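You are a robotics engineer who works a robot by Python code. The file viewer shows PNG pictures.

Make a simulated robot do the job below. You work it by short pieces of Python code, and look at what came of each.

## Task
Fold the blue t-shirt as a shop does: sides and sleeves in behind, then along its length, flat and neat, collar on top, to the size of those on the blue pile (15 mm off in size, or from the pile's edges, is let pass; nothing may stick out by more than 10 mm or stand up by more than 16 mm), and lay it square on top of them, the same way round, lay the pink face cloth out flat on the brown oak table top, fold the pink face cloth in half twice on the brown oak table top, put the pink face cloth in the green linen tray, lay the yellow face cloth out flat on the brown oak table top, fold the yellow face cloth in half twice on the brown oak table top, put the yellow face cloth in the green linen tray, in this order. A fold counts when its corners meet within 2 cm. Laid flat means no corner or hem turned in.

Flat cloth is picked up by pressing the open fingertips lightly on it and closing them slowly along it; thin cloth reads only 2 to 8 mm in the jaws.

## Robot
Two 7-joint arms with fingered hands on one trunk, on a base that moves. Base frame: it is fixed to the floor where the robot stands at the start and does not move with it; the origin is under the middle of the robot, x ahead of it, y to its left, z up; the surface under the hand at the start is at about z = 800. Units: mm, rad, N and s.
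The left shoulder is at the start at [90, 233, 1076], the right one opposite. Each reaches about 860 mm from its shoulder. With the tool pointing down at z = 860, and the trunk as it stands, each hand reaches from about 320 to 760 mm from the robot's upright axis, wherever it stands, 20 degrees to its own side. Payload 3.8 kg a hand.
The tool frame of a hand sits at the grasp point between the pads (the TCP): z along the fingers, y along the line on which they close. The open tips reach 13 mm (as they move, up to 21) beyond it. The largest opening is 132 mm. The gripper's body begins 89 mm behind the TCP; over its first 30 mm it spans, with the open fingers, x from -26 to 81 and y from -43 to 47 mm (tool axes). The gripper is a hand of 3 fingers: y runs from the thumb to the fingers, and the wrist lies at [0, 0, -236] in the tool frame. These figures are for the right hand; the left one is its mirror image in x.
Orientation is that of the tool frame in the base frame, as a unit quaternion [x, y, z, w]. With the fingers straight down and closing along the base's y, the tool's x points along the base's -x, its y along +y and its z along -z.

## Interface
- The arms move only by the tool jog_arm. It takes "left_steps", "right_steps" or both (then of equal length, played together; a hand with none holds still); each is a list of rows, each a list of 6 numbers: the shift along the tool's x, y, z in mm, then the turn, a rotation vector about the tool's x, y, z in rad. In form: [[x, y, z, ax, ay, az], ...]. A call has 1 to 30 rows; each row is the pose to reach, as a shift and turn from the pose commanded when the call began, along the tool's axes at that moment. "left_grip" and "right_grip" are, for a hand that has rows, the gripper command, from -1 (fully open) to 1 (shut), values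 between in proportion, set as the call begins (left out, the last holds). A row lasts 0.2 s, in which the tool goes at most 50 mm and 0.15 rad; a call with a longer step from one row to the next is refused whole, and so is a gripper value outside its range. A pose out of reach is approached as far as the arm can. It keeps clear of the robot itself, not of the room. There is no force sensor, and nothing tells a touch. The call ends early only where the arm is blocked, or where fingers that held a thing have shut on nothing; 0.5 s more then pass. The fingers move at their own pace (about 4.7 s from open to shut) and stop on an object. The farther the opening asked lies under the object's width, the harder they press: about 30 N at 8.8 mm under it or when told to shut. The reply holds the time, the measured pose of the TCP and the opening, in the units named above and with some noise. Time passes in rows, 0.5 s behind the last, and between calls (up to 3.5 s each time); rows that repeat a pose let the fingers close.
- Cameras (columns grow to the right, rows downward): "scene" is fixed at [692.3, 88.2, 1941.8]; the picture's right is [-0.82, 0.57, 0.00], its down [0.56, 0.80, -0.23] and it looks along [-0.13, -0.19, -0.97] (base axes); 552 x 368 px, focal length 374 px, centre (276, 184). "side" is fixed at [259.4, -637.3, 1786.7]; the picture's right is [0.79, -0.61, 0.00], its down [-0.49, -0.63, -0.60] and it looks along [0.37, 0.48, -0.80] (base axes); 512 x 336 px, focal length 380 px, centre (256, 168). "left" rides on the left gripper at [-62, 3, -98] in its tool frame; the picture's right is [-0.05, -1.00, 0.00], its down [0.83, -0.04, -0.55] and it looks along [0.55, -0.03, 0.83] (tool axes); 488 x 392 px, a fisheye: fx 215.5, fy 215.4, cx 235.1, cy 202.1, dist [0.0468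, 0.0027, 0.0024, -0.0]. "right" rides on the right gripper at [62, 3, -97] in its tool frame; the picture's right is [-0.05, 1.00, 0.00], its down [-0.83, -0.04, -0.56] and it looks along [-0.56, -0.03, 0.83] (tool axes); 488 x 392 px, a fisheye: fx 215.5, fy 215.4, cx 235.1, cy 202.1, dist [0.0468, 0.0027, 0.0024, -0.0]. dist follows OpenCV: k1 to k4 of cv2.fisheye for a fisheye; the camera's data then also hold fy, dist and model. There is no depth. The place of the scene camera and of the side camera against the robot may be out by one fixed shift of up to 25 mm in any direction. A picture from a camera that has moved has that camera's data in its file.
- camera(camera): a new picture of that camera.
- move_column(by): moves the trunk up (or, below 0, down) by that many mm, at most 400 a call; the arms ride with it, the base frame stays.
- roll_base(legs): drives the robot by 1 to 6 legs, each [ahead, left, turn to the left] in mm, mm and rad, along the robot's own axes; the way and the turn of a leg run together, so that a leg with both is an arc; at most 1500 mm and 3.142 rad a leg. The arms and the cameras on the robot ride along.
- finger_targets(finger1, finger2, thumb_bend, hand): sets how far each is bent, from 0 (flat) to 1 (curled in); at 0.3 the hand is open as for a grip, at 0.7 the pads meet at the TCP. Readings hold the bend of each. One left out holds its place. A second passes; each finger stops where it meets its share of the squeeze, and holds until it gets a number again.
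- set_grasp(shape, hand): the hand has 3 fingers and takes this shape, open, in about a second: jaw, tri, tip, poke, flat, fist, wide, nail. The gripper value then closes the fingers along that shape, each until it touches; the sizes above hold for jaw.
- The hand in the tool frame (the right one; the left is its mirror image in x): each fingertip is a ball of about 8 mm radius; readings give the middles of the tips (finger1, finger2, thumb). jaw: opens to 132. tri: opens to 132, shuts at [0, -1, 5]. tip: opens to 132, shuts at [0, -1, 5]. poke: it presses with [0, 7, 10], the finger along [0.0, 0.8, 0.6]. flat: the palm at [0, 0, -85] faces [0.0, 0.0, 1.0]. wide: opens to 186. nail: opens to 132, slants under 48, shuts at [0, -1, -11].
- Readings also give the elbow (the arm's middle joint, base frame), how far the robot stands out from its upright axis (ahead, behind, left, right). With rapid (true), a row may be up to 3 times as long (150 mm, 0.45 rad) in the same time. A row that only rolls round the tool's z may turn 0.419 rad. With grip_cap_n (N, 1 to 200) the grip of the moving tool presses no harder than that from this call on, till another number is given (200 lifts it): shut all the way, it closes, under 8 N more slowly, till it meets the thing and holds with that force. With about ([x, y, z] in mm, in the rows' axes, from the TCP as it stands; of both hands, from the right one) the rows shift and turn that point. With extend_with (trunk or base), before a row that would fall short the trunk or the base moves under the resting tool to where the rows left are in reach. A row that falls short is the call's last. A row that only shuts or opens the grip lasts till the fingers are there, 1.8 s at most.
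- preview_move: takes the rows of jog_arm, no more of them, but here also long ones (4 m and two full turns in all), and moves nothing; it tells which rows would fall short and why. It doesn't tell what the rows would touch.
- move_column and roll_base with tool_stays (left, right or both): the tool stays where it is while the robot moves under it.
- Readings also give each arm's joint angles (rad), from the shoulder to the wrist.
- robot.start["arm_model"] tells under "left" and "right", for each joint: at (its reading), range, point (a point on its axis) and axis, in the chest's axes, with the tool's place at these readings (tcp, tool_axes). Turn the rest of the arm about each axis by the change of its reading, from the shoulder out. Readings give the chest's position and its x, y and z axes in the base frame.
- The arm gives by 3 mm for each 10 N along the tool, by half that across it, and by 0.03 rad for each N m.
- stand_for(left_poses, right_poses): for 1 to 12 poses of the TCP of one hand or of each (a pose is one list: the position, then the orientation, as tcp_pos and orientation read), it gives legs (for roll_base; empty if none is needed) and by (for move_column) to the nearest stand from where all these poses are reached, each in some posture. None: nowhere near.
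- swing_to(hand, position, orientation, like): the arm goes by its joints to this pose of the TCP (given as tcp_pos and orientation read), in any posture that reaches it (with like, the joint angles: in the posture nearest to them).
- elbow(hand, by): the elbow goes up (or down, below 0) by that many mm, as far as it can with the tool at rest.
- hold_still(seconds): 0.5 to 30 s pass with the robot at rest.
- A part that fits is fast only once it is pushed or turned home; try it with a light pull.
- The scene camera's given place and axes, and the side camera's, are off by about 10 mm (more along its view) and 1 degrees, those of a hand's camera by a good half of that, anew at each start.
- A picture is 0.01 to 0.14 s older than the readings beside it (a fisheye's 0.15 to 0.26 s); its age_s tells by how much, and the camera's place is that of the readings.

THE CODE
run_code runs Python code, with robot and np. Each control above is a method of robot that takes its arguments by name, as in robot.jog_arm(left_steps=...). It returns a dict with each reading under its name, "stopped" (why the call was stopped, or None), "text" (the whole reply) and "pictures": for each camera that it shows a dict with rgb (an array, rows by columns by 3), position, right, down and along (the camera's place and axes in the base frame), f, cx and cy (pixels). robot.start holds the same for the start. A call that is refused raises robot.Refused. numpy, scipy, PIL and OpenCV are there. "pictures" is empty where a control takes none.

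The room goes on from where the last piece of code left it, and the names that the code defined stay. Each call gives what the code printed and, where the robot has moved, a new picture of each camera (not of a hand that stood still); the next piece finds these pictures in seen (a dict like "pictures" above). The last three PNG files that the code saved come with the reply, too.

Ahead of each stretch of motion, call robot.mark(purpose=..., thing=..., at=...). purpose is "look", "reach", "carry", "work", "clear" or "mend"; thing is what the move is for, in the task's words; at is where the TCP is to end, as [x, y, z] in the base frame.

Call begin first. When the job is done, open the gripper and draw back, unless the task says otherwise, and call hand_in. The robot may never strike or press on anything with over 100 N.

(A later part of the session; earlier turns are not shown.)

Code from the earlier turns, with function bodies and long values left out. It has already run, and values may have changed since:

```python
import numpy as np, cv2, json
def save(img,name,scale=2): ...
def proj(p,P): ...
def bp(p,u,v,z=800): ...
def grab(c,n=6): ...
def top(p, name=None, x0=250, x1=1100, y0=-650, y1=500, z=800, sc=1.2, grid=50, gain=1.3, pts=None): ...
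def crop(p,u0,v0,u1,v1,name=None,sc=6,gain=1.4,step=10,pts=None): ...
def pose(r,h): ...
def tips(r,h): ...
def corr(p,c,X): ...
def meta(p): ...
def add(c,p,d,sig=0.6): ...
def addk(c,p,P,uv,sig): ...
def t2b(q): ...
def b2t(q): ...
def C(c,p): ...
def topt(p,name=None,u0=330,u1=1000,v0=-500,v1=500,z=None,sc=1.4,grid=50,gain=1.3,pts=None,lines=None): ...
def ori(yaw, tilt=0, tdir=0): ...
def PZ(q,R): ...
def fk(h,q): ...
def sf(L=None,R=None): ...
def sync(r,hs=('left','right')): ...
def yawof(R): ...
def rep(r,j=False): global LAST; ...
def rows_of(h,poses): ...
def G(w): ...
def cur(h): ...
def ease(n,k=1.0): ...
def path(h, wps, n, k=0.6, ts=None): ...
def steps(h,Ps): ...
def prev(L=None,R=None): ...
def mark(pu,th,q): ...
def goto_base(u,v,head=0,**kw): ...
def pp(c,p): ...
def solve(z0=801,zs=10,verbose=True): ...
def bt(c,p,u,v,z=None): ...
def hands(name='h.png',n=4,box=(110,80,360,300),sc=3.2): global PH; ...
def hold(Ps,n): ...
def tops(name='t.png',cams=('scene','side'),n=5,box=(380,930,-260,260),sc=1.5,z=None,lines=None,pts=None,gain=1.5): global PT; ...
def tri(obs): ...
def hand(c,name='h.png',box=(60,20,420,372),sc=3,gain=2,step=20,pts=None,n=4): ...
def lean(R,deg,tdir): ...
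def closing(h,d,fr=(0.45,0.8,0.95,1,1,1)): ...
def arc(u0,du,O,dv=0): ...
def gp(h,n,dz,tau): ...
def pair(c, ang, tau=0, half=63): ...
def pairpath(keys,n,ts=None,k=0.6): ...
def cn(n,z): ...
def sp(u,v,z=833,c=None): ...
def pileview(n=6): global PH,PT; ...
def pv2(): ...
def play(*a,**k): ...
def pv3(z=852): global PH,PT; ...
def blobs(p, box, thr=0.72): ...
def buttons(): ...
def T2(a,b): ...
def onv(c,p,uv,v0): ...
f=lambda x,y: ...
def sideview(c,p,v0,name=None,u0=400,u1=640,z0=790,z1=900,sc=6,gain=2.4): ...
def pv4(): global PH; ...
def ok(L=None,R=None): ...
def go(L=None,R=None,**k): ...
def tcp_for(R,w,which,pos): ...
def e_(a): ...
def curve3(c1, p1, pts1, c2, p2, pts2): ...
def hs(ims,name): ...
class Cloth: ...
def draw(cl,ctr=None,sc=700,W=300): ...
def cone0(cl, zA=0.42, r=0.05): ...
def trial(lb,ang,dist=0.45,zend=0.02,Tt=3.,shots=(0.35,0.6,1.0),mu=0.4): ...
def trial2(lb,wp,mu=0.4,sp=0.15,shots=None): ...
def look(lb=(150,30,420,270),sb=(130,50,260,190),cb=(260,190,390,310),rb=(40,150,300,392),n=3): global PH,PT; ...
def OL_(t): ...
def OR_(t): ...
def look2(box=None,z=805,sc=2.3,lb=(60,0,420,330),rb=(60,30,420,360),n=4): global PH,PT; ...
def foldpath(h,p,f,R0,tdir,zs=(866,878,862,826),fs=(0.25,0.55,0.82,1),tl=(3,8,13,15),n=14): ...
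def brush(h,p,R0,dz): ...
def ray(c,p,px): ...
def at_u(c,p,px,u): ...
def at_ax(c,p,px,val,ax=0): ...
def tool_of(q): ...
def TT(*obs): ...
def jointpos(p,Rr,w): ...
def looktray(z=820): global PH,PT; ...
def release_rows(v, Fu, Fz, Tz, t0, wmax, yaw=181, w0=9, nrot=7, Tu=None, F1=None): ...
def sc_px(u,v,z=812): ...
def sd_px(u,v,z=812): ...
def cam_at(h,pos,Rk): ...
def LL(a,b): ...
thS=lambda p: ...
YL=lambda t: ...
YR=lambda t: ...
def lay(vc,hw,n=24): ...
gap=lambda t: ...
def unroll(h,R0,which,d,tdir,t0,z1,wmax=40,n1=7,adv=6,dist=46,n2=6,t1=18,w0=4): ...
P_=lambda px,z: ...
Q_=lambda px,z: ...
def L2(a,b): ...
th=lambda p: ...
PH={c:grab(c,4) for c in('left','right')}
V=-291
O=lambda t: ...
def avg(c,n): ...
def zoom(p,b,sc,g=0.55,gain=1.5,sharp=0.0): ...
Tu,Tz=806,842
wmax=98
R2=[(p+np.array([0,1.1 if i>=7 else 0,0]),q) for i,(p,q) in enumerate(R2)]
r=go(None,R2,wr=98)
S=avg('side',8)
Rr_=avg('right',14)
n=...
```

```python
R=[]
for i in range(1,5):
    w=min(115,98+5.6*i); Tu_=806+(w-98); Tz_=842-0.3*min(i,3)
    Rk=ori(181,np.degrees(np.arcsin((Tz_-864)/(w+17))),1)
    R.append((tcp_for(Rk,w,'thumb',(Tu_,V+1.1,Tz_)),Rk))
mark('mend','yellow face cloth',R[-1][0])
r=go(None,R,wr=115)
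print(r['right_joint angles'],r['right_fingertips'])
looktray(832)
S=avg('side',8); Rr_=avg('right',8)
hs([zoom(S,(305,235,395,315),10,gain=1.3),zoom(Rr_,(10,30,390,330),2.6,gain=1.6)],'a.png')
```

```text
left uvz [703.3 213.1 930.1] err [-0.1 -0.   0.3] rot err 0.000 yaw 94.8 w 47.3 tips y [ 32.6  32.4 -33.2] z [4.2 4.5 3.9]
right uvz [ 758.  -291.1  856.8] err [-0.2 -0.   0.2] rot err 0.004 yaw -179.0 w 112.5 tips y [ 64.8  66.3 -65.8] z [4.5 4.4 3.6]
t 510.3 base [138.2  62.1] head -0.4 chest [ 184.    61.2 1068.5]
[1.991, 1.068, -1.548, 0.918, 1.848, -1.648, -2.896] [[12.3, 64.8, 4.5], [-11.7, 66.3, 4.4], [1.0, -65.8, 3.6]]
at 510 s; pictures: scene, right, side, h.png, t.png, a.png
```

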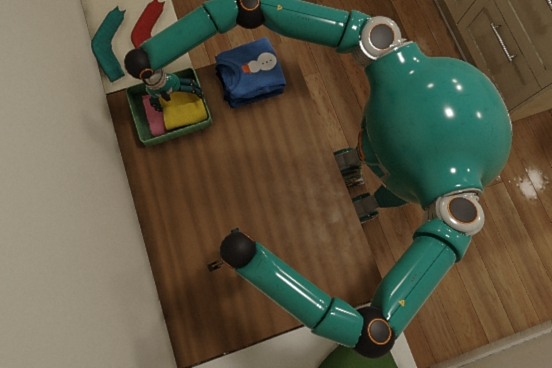

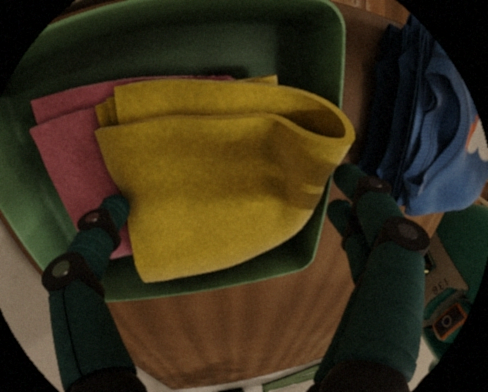

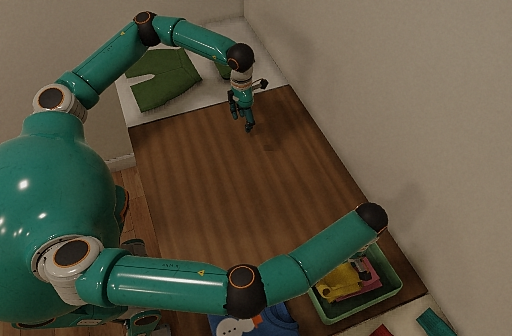

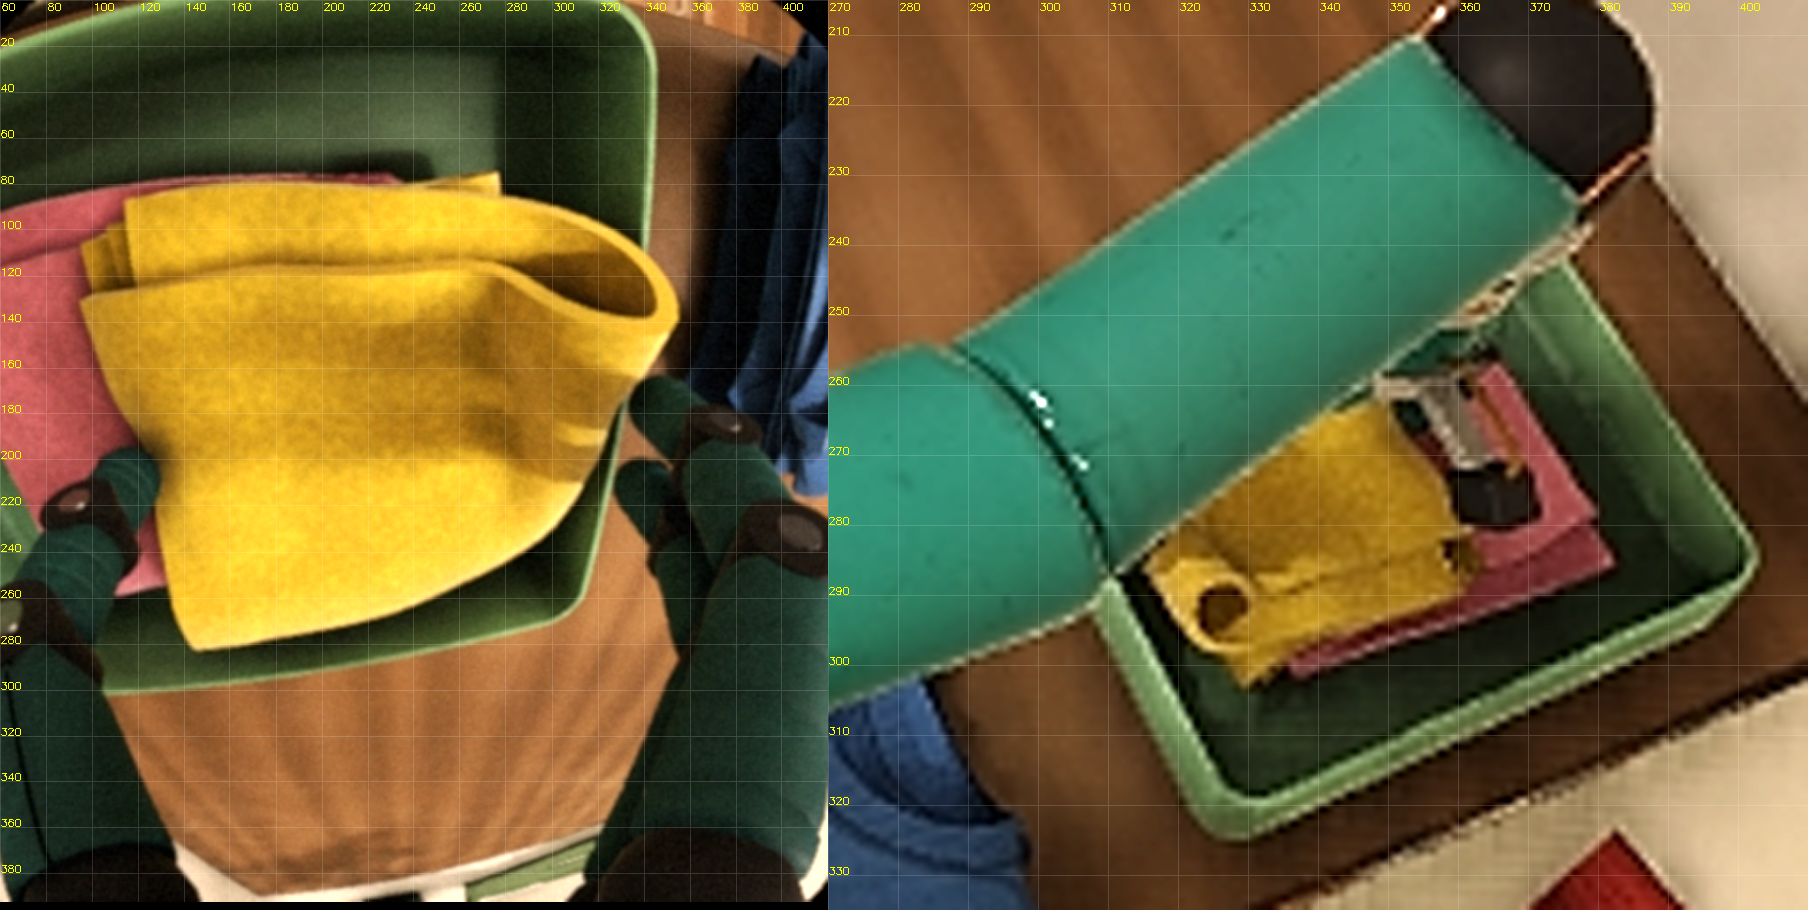

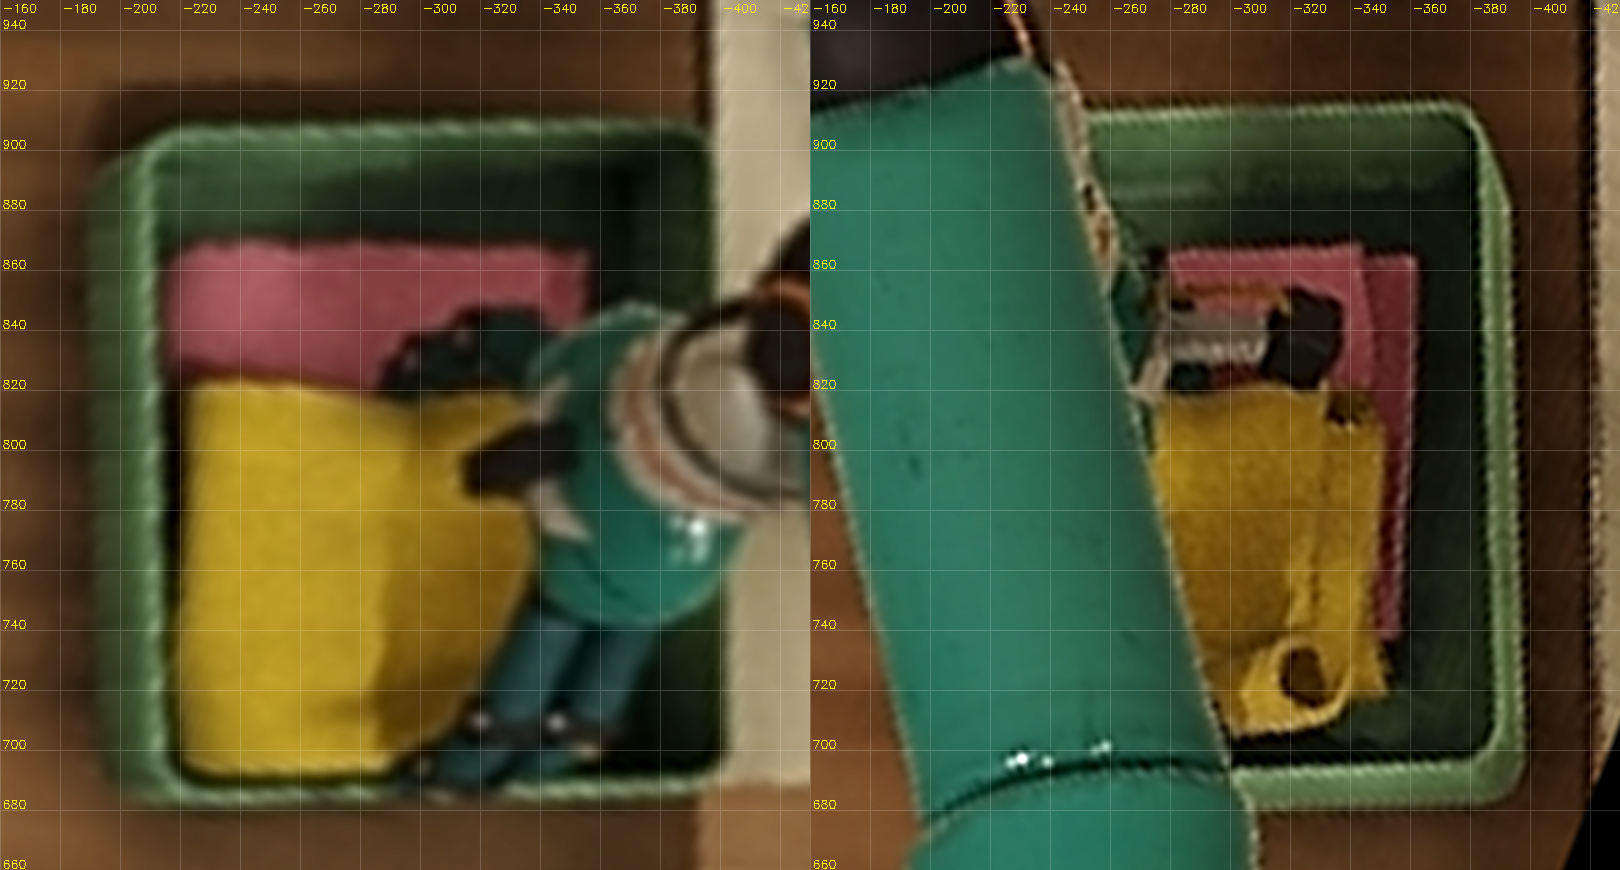

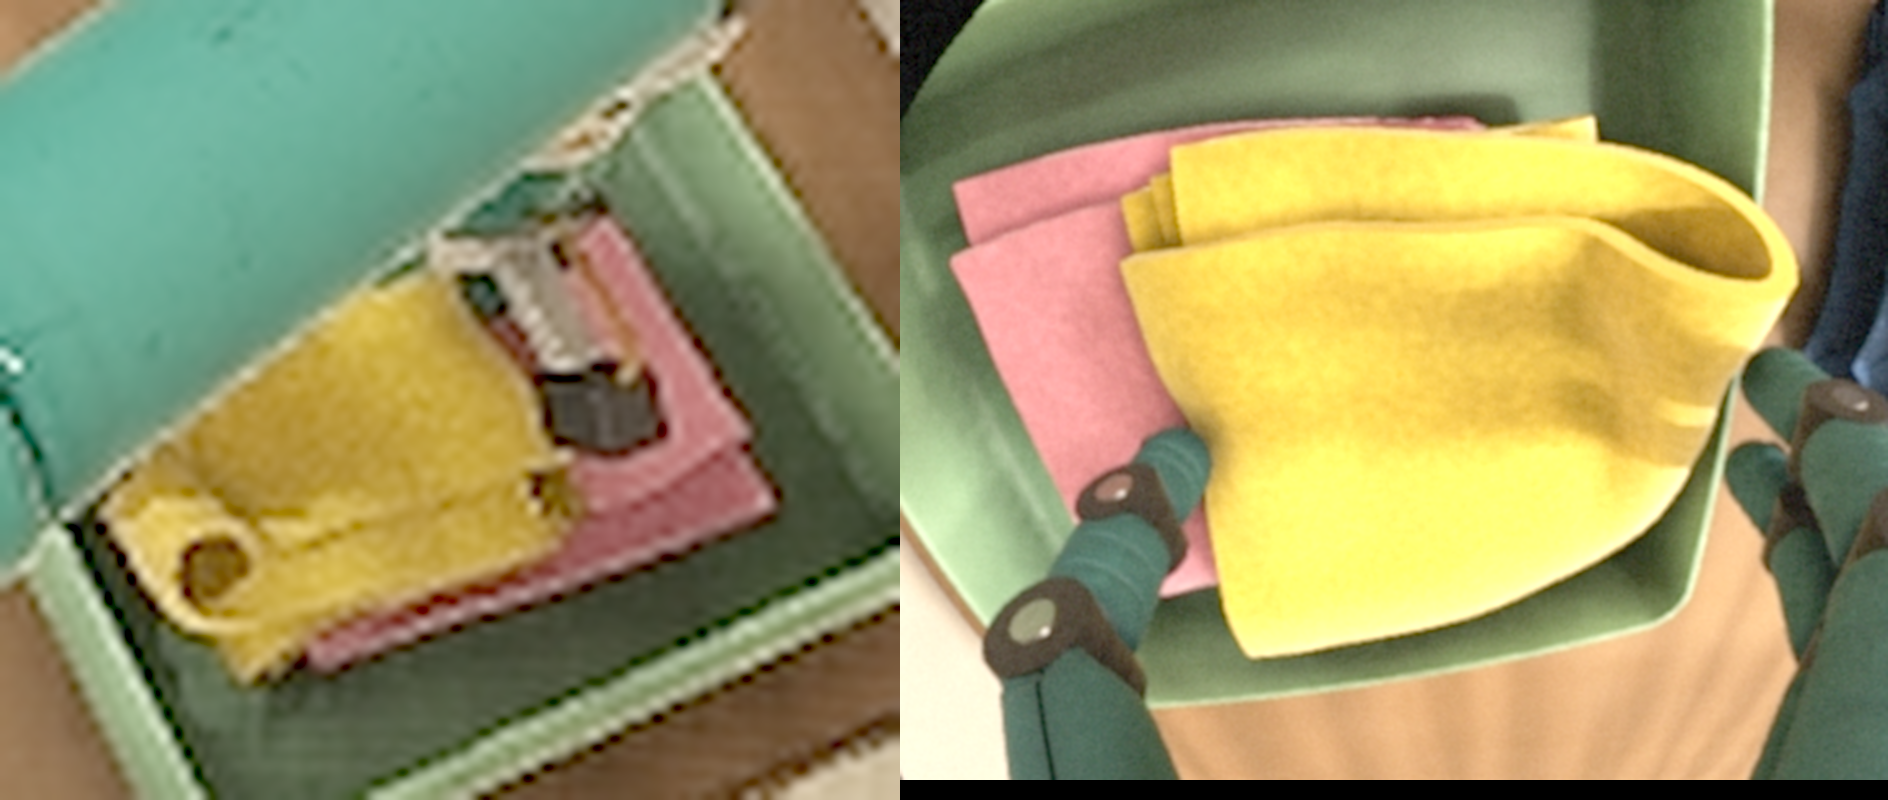

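```python
R=[]
for i,(Tu_,Tz_) in enumerate([(828,839.5),(833,834),(837.5,827),(838,824.7),(840,824.7),(845,824.7),(851,824.7),(855,824.7)]):
    w=min(131,115+5.6*(i+1))
    Rk=ori(180,np.degrees(np.arcsin((Tz_-864)/(w+17))),0)
    R.append((tcp_for(Rk,w,'thumb',(Tu_,V+1,Tz_)),Rk))
    p,q=R[-1]; print(p.round(1),'F',(p+b2t(q.apply([0,w/2+8,5]))).round(1))
mark('mend','yellow face cloth',R[-1][0])
r=go(None,R,wr=131)
print(r['right_joint angles'],r['right_fingertips'])
looktray(832)
S=avg('side',8); Rr_=avg('right',8)
hs([zoom(S,(305,235,395,315),10,gain=1.3),zoom(Rr_,(10,30,390,330),2.6,gain=1.6)],'a.png')
```

```text
[ 760.5 -290.   855.8] F [ 692.4 -290.   863. ]
[ 763.3 -290.   853. ] F [ 692.8 -290.   863. ]
[ 766.4 -290.   849.5] F [ 693.9 -290.   863. ]
[ 767.2 -290.   848.3] F [ 695. -290.  863.]
[ 769.2 -290.   848.3] F [ 697. -290.  863.]
[ 774.2 -290.   848.3] F [ 702. -290.  863.]
[ 780.2 -290.   848.3] F [ 708. -290.  863.]
[ 784.2 -290.   848.3] F [ 712. -290.  863.]
right hand would fall short: row 6, 7, 8 (row 6: joint 7 at its end (1 is at the shoulder); short by 7.0 mm and 0.017 rad; the last pose is in reach with the trunk moved by -50.0 mm; with extend_with the robot looks for a place from which the rows are in reach)
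right fingertips at the last pose, as now bent (base frame): [[610.0, -488.0, 861.0], [615.0, -464.0, 862.0], [735.0, -511.0, 828.0]]
Traceback (most recent call last):
  File "code262", line 8, in <module>
    r=go(None,R,wr=131)
  File "code99", line 14, in go
    raise RuntimeError('out of reach')
RuntimeError: out of reach
at 510 s; pictures: scene, side
```

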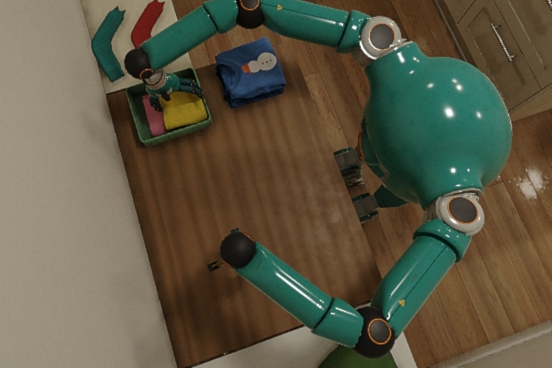

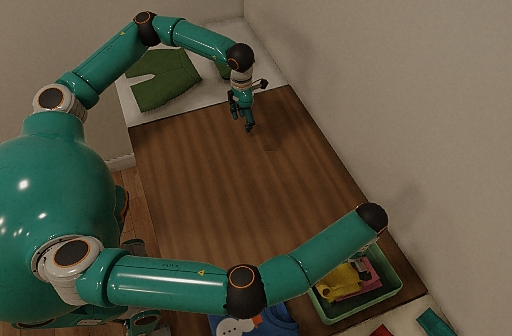

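```python
def mk(y1,Fz=864):
    R=[]
    for i,(Tu_,Tz_) in enumerate([(828,839.5),(833,834),(837.5,827),(838,824.7),(840,824.7),(845,824.7),(851,824.7),(855,824.7)]):
        w=min(131,115+5.6*(i+1)); y=181+(y1-181)*min(1,(i+1)/7)
        Rk=ori(y,np.degrees(np.arcsin((Tz_-Fz)/(w+17))),y-180)
        R.append((tcp_for(Rk,w,'thumb',(Tu_,V+1,Tz_)),Rk))
    return R
for y1 in(177,174,170,165):
    print(y1,ok(None,mk(y1)))
print([ (j['range']) for j in robot.start['arm_model']['right']['joints']] if 'joints' in robot.start['arm_model']['right'] else robot.start['arm_model']['right'])
```

```text
right hand would fall short: row 6, 7, 8 (row 6: joint 7 at its end (1 is at the shoulder); short by 4.0 mm and 0.0 rad; the last pose is in reach with the trunk moved by -50.0 mm; with extend_with the robot looks for a place from which the rows are in reach)
right fingertips at the last pose, as now bent (base frame): [[611.0, -481.0, 861.0], [618.0, -458.0, 862.0], [735.0, -511.0, 828.0]]
177 False
right hand would fall short: row 7, 8 (row 7: joint 7 at its end (1 is at the shoulder); short by 5.0 mm and 0.017 rad; the last pose is in reach with the trunk moved by -50.0 mm; with extend_with the robot looks for a place from which the rows are in reach)
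right fingertips at the last pose, as now bent (base frame): [[613.0, -474.0, 861.0], [621.0, -451.0, 862.0], [735.0, -510.0, 828.0]]
174 False
right hand would fall short: row 8 (row 8: joint 7 at its end (1 is at the shoulder); short by 5.0 mm and 0.0 rad; the last pose is in reach with the trunk moved by -50.0 mm; with extend_with the robot looks for a place from which the rows are in reach)
right fingertips at the last pose, as now bent (base frame): [[616.0, -465.0, 861.0], [626.0, -443.0, 862.0], [735.0, -510.0, 828.0]]
170 False
right hand would fall short: row 8 (row 8: joint 7 at its end (1 is at the shoulder); short by 6.0 mm and 0.0 rad; the last pose is in reach with the trunk moved by -50.0 mm; with extend_with the robot looks for a place from which the rows are in reach)
right fingertips at the last pose, as now bent (base frame): [[621.0, -454.0, 861.0], [632.0, -433.0, 862.0], [735.0, -509.0, 828.0]]
165 False
{'at': [2.36841, 1.38492, -1.1753, 2.27434, 2.20278, -1.69262, -0.08343], 'range': [[-1.15192, 2.96706], [-0.40143, 2.56563], [-2.56563, 2.56563], [0.03491, 2.51327], [-2.86234, 2.86234], [-2.00713, 2.00713], [-3.00197, 3.00197]], 'point': [[20.0, -173.9, 0.0], [34.2, -232.6, 33.4], [65.8, -304.7, 89.6], [148.1, -453.5, 240.9], [162.4, -363.4, 281.4], [165.1, -163.3, 311.5], [190.4, -163.1, 262.6]], 'axis': [[0.0, -0.9553, 0.2955], [0.7156, -0.2064, -0.6673], [0.3261, -0.7461, 0.5806], [-0.8984, -0.0534, 0.436], [0.0134, 0.9888, 0.1488], [0.8849, -0.081, 0.4586], [0.4604, 0.0044, -0.8877]], 'slides': [False, False, False, False, False, False, False], 'tcp': [273.9, -162.3, 101.7], 'tool_axes': [[-0.8877, -0.0023, -0.4605], [-0.0041, 1.0, 0.0028], [0.4604, 0.0044, -0.8877]]}
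at 510 s; pictures: scene, side
```

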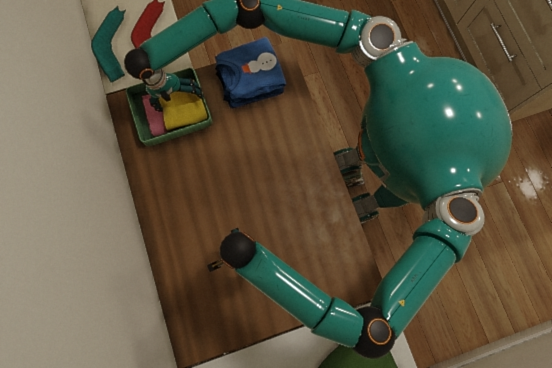

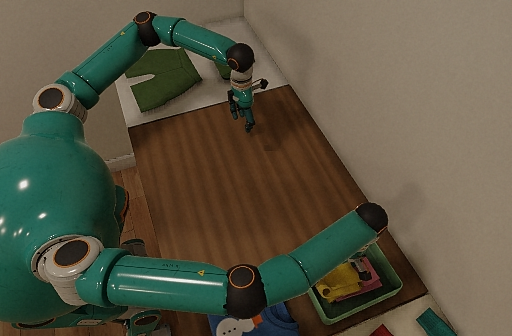

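```python
r=robot.move_column(by=-55,tool_stays='both'); sync(r); rep(r,True); print(r['stopped'])
for y1 in(180,177,174):
    print(y1,ok(None,mk(y1)))
```

```text
left uvz [703.4 213.3 930.7] err [0. 0. 0.] rot err 0.000 yaw 94.8 w 47.3 tips y [ 32.6  32.4 -33.2] z [4.2 4.5 3.9]
   q [2.3, 1.09, -1.37, 1.53, -1.28, 1.7, -0.51] elbow [ 514.9  440.8 1119.1]
right uvz [ 758.4 -291.1  857.1] err [0. 0. 0.] rot err 0.000 yaw -179.0 w 112.5 tips y [ 66.1  66.3 -65.8] z [4.8 4.4 3.6]
   q [2.16, 1.14, -1.54, 0.97, 1.85, -1.74, -2.86] elbow [ 505.3 -346.9 1082. ]
t 511.9 base [138.2  62.1] head -0.4 chest [ 193.9   61.3 1015.2]
None
right hand would fall short: row 7, 8 (row 7: joint 7 at its end (1 is at the shoulder); short by 7.0 mm and 0.0 rad; another posture of the arm reaches the last pose; with extend_with the robot looks for a place from which the rows are in reach)
right fingertips at the last pose, as now bent (base frame): [[608.0, -487.0, 861.0], [615.0, -464.0, 861.0], [734.0, -511.0, 827.0]]
180 False
right hand would fall short: row 8 (row 8: joint 7 at its end (1 is at the shoulder); short by 4.0 mm and 0.0 rad; another posture of the arm reaches the last pose; with extend_with the robot looks for a place from which the rows are in reach)
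right fingertips at the last pose, as now bent (base frame): [[610.0, -480.0, 861.0], [618.0, -458.0, 861.0], [735.0, -510.0, 827.0]]
177 False
174 True
at 512 s; pictures: scene, side
```

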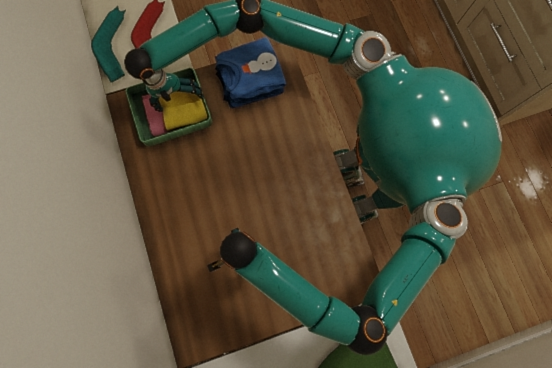

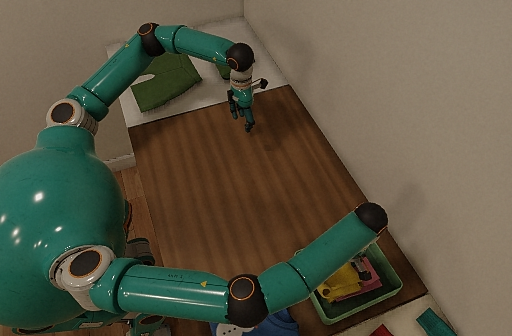

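```python
def mk(y1,Fz=867):
    R=[]
    for i,(Tu_,Tz_) in enumerate([(828,839.5),(833,834),(837.5,828),(838,824.7),(840,824.7),(845,824.7),(851,824.7),(855,824.7)]):
        w=min(131,115+5.6*(i+1)); y=181+(y1-181)*min(1,(i+1)/3.5)
        Rk=ori(y,np.degrees(np.arcsin((Tz_-Fz)/(w+17))),y-180)
        R.append((tcp_for(Rk,w,'thumb',(Tu_,V+1,Tz_)),Rk))
    return R
R=mk(171,865)
mark('mend','yellow face cloth',R[-1][0])
r=go(None,R,wr=131)
print(r['right_joint angles'],r['right_fingertips'])
looktray(832)
S=avg('side',8); Rr_=avg('right',8)
hs([zoom(S,(305,235,395,315),10,gain=1.3),zoom(Rr_,(10,30,390,330),2.6,gain=1.6)],'a.png')
```

```text
left uvz [703.3 213.3 930.2] err [-0.1  0.1 -0.5] rot err 0.003 yaw 94.8 w 47.3 tips y [ 32.6  32.4 -33.2] z [4.2 4.5 3.9]
right uvz [ 784.1 -279.   848.7] err [-1.2  0.  -0.1] rot err 0.005 yaw 171.1 w 130.7 tips y [ 74.1  73.7 -73.9] z [5.4 4.7 4.5]
t 513.8 base [138.3  62.2] head -0.4 chest [ 194.    61.5 1015.2]
[2.142, 0.826, -1.553, 0.356, 1.85, -1.885, -2.988] [[11.6, 74.1, 5.4], [-12.3, 73.7, 4.7], [0.3, -73.9, 4.5]]
at 514 s; pictures: scene, right, side, h.png, t.png, a.png
```

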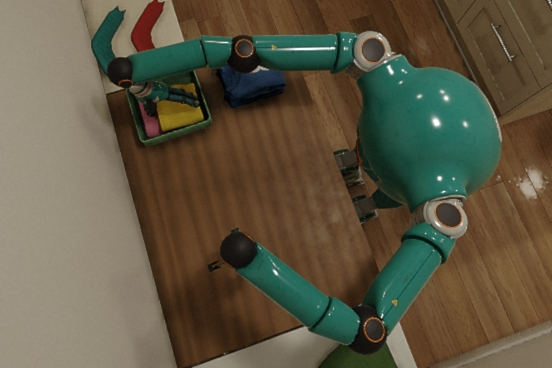

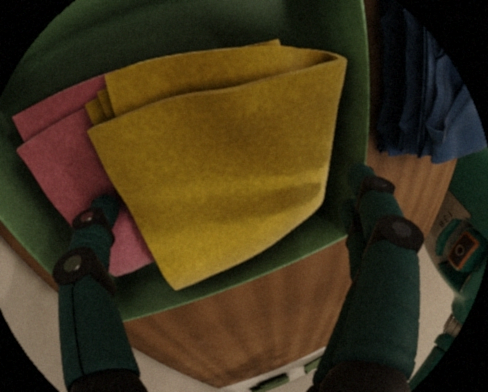

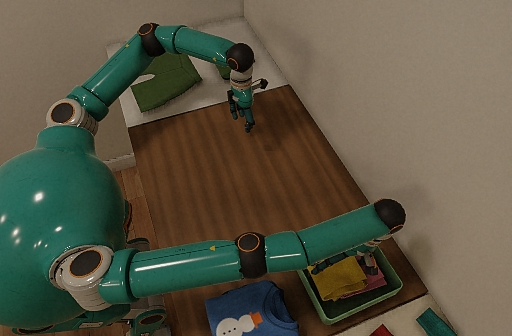

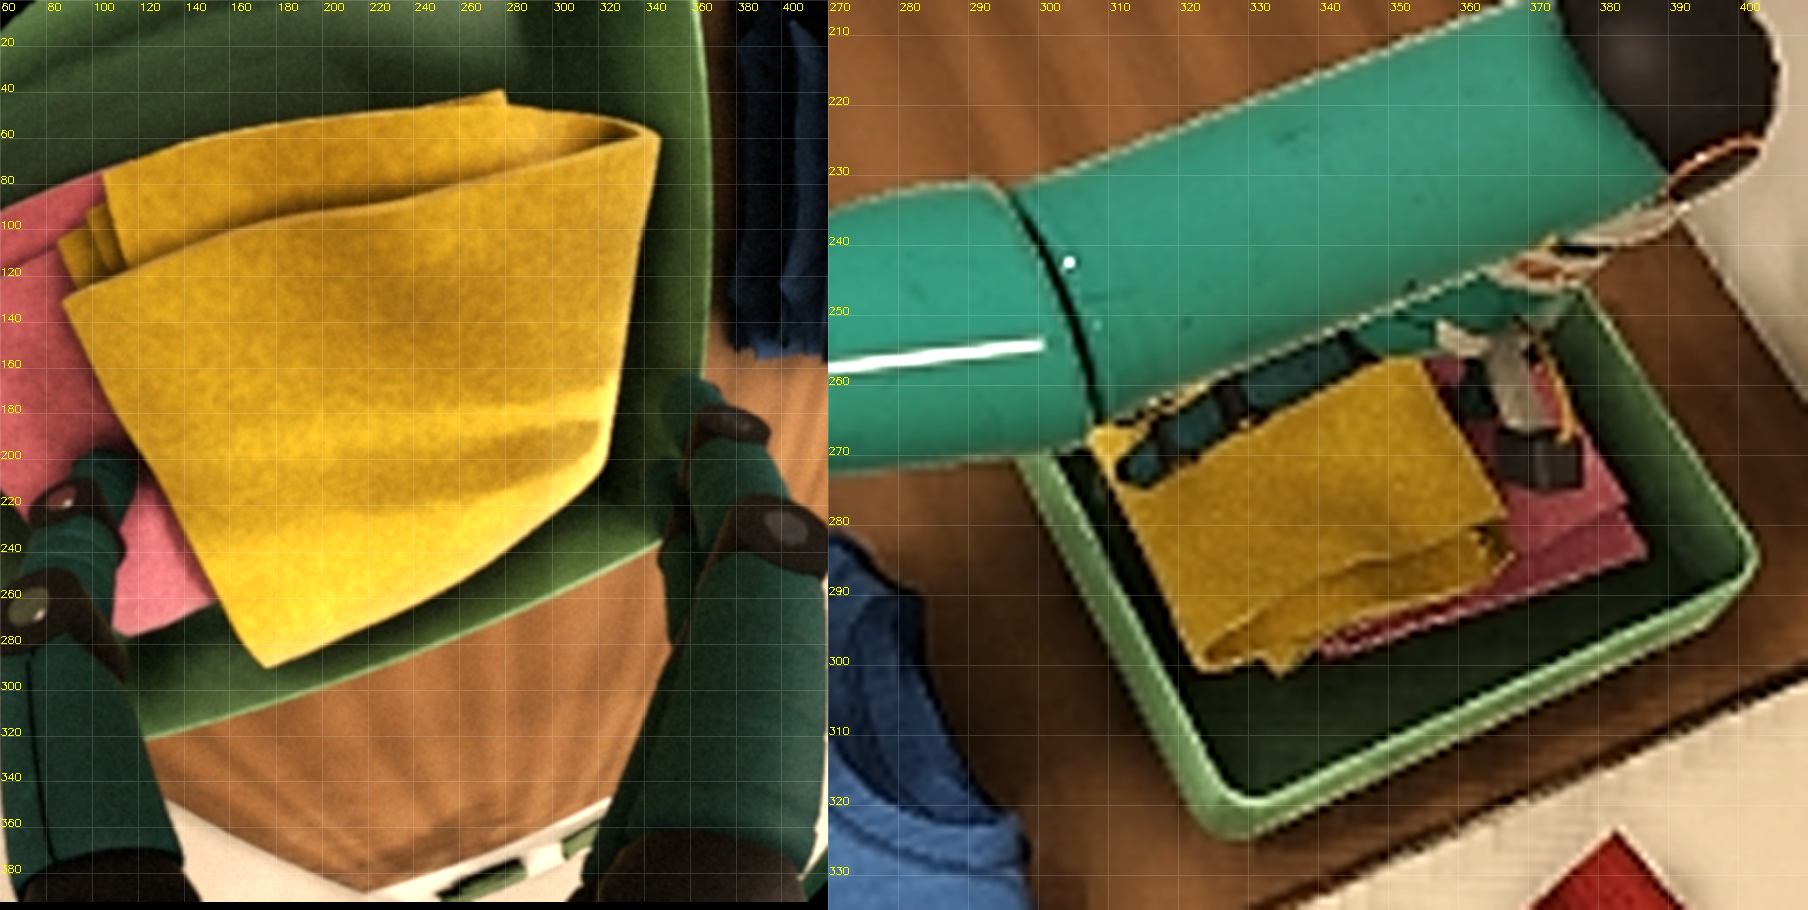

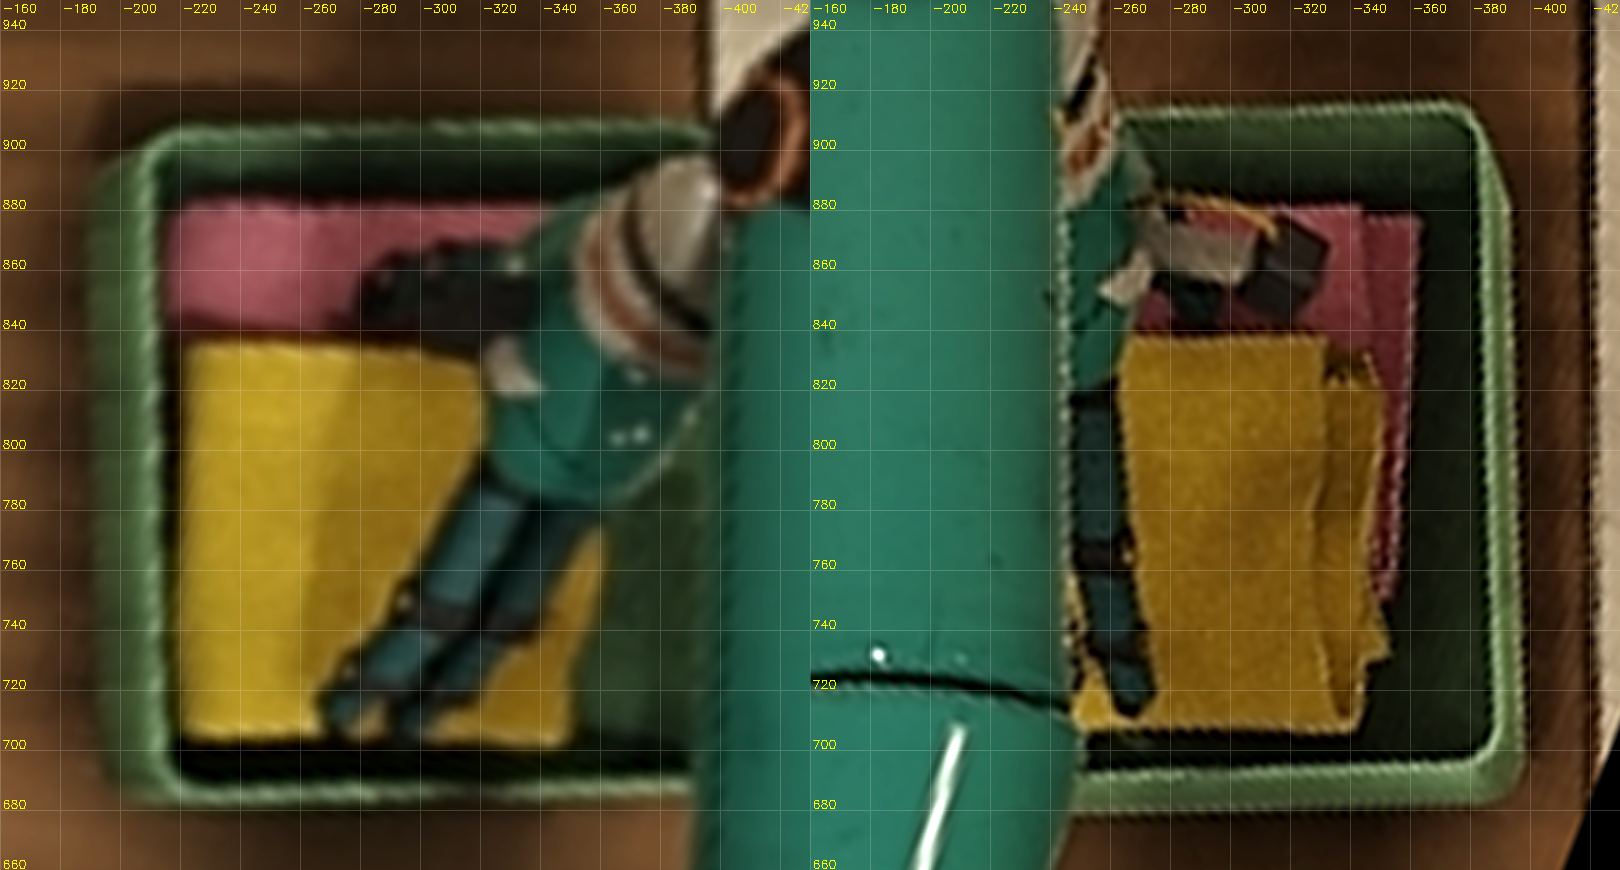

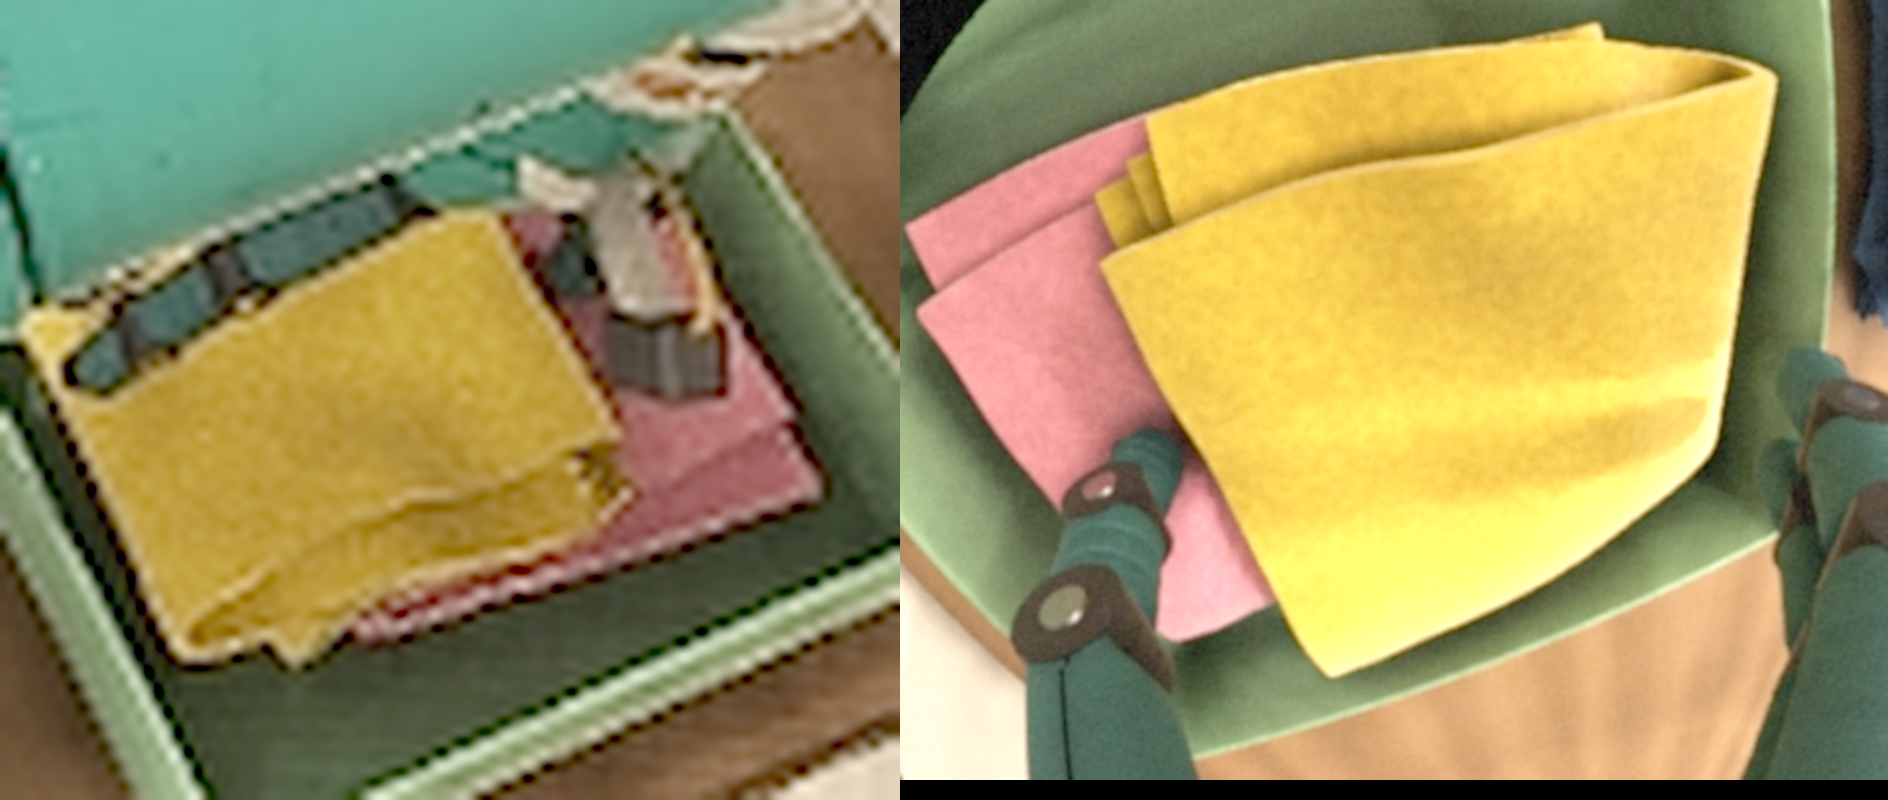

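```python
V1=avg('right',16)
hs([crop(V1,70,62,130,142,None,sc=11,gain=2.6,step=10),crop(V1,0,95,60,175,None,sc=11,gain=3,step=10)],'a.png')
for n,p,z in(('C',(85,104),826),('D',(97,92),831),('A',(104,76),836),('B',(87,131),841),('spine',(176,290),838),('pinkB',(17,151),822),('pinkA',(12,117),816)):
    print(n,bt('right',V1,*p,z).round(1))
print(b2t(V1['position']))
```

```text
C [ 836.8 -349.2  826. ]
D [ 827.  -351.9  831. ]
A [ 819.9 -357.   836. ]
B [ 835.2 -337.4  841. ]
spine [ 840.  -211.2  838. ]
pinkB [ 891.  -344.8  822. ]
pinkA [ 887.5 -363.8  816. ]
[ 796.2 -344.9  943. ]
at 514 s; pictures: a.png
```

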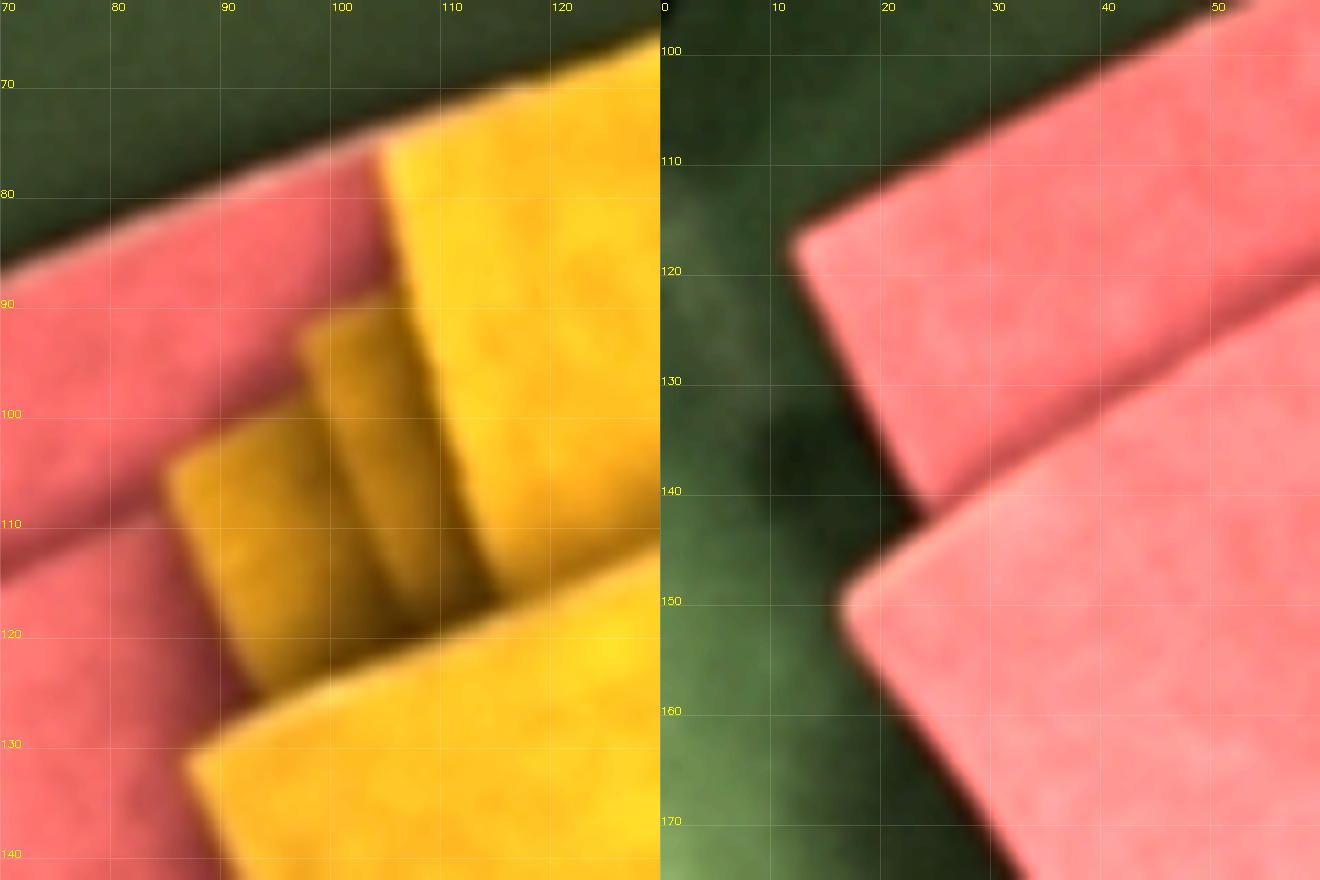

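```python
p0,R0=cur('right')
Rk=ori(178,12,-2)
tgt=tcp_for(Rk,110,'fingers',(724,-312,872))
R=path('right',[(p0+np.array([-2,0,16]),ori(171,-13,-9)),(tgt+np.array([0,6,4]),ori(175,4,-5)),(tgt,Rk)],8,k=.6)
print(tgt,ok(None,R))
mark('mend','yellow face cloth',tgt)
r=go(None,R,wr=110)
print(r['right_joint angles'],r['right_fingertips'])
looktray(835)
V2=avg('right',12); S=avg('side',8)
hs([zoom(S,(305,235,395,315),10,gain=1.3),crop(V2,60,50,360,320,None,sc=3.1,gain=2.4,step=20)],'a.png')
```

```text
[ 784.5 -314.1  890. ] True
left uvz [703.2 213.3 930.2] err [-0.2  0.  -0.5] rot err 0.002 yaw 94.8 w 47.3 tips y [ 32.6  32.4 -33.2] z [4.2 4.5 3.9]
right uvz [ 783.9 -314.6  890. ] err [-0.7 -0.5  0. ] rot err 0.006 yaw 178.2 w 108.1 tips y [ 63.2  62.6 -64.4] z [5.  5.  4.8]
t 515.9 base [138.2  62.1] head -0.4 chest [ 193.8   61.3 1015.2]
[2.149, 1.396, -1.443, 1.335, 1.7, -1.445, -2.691] [[12.2, 63.2, 5.0], [-12.4, 62.6, 5.0], [0.4, -64.4, 4.8]]
at 516 s; pictures: scene, right, side, h.png, t.png, a.png
```

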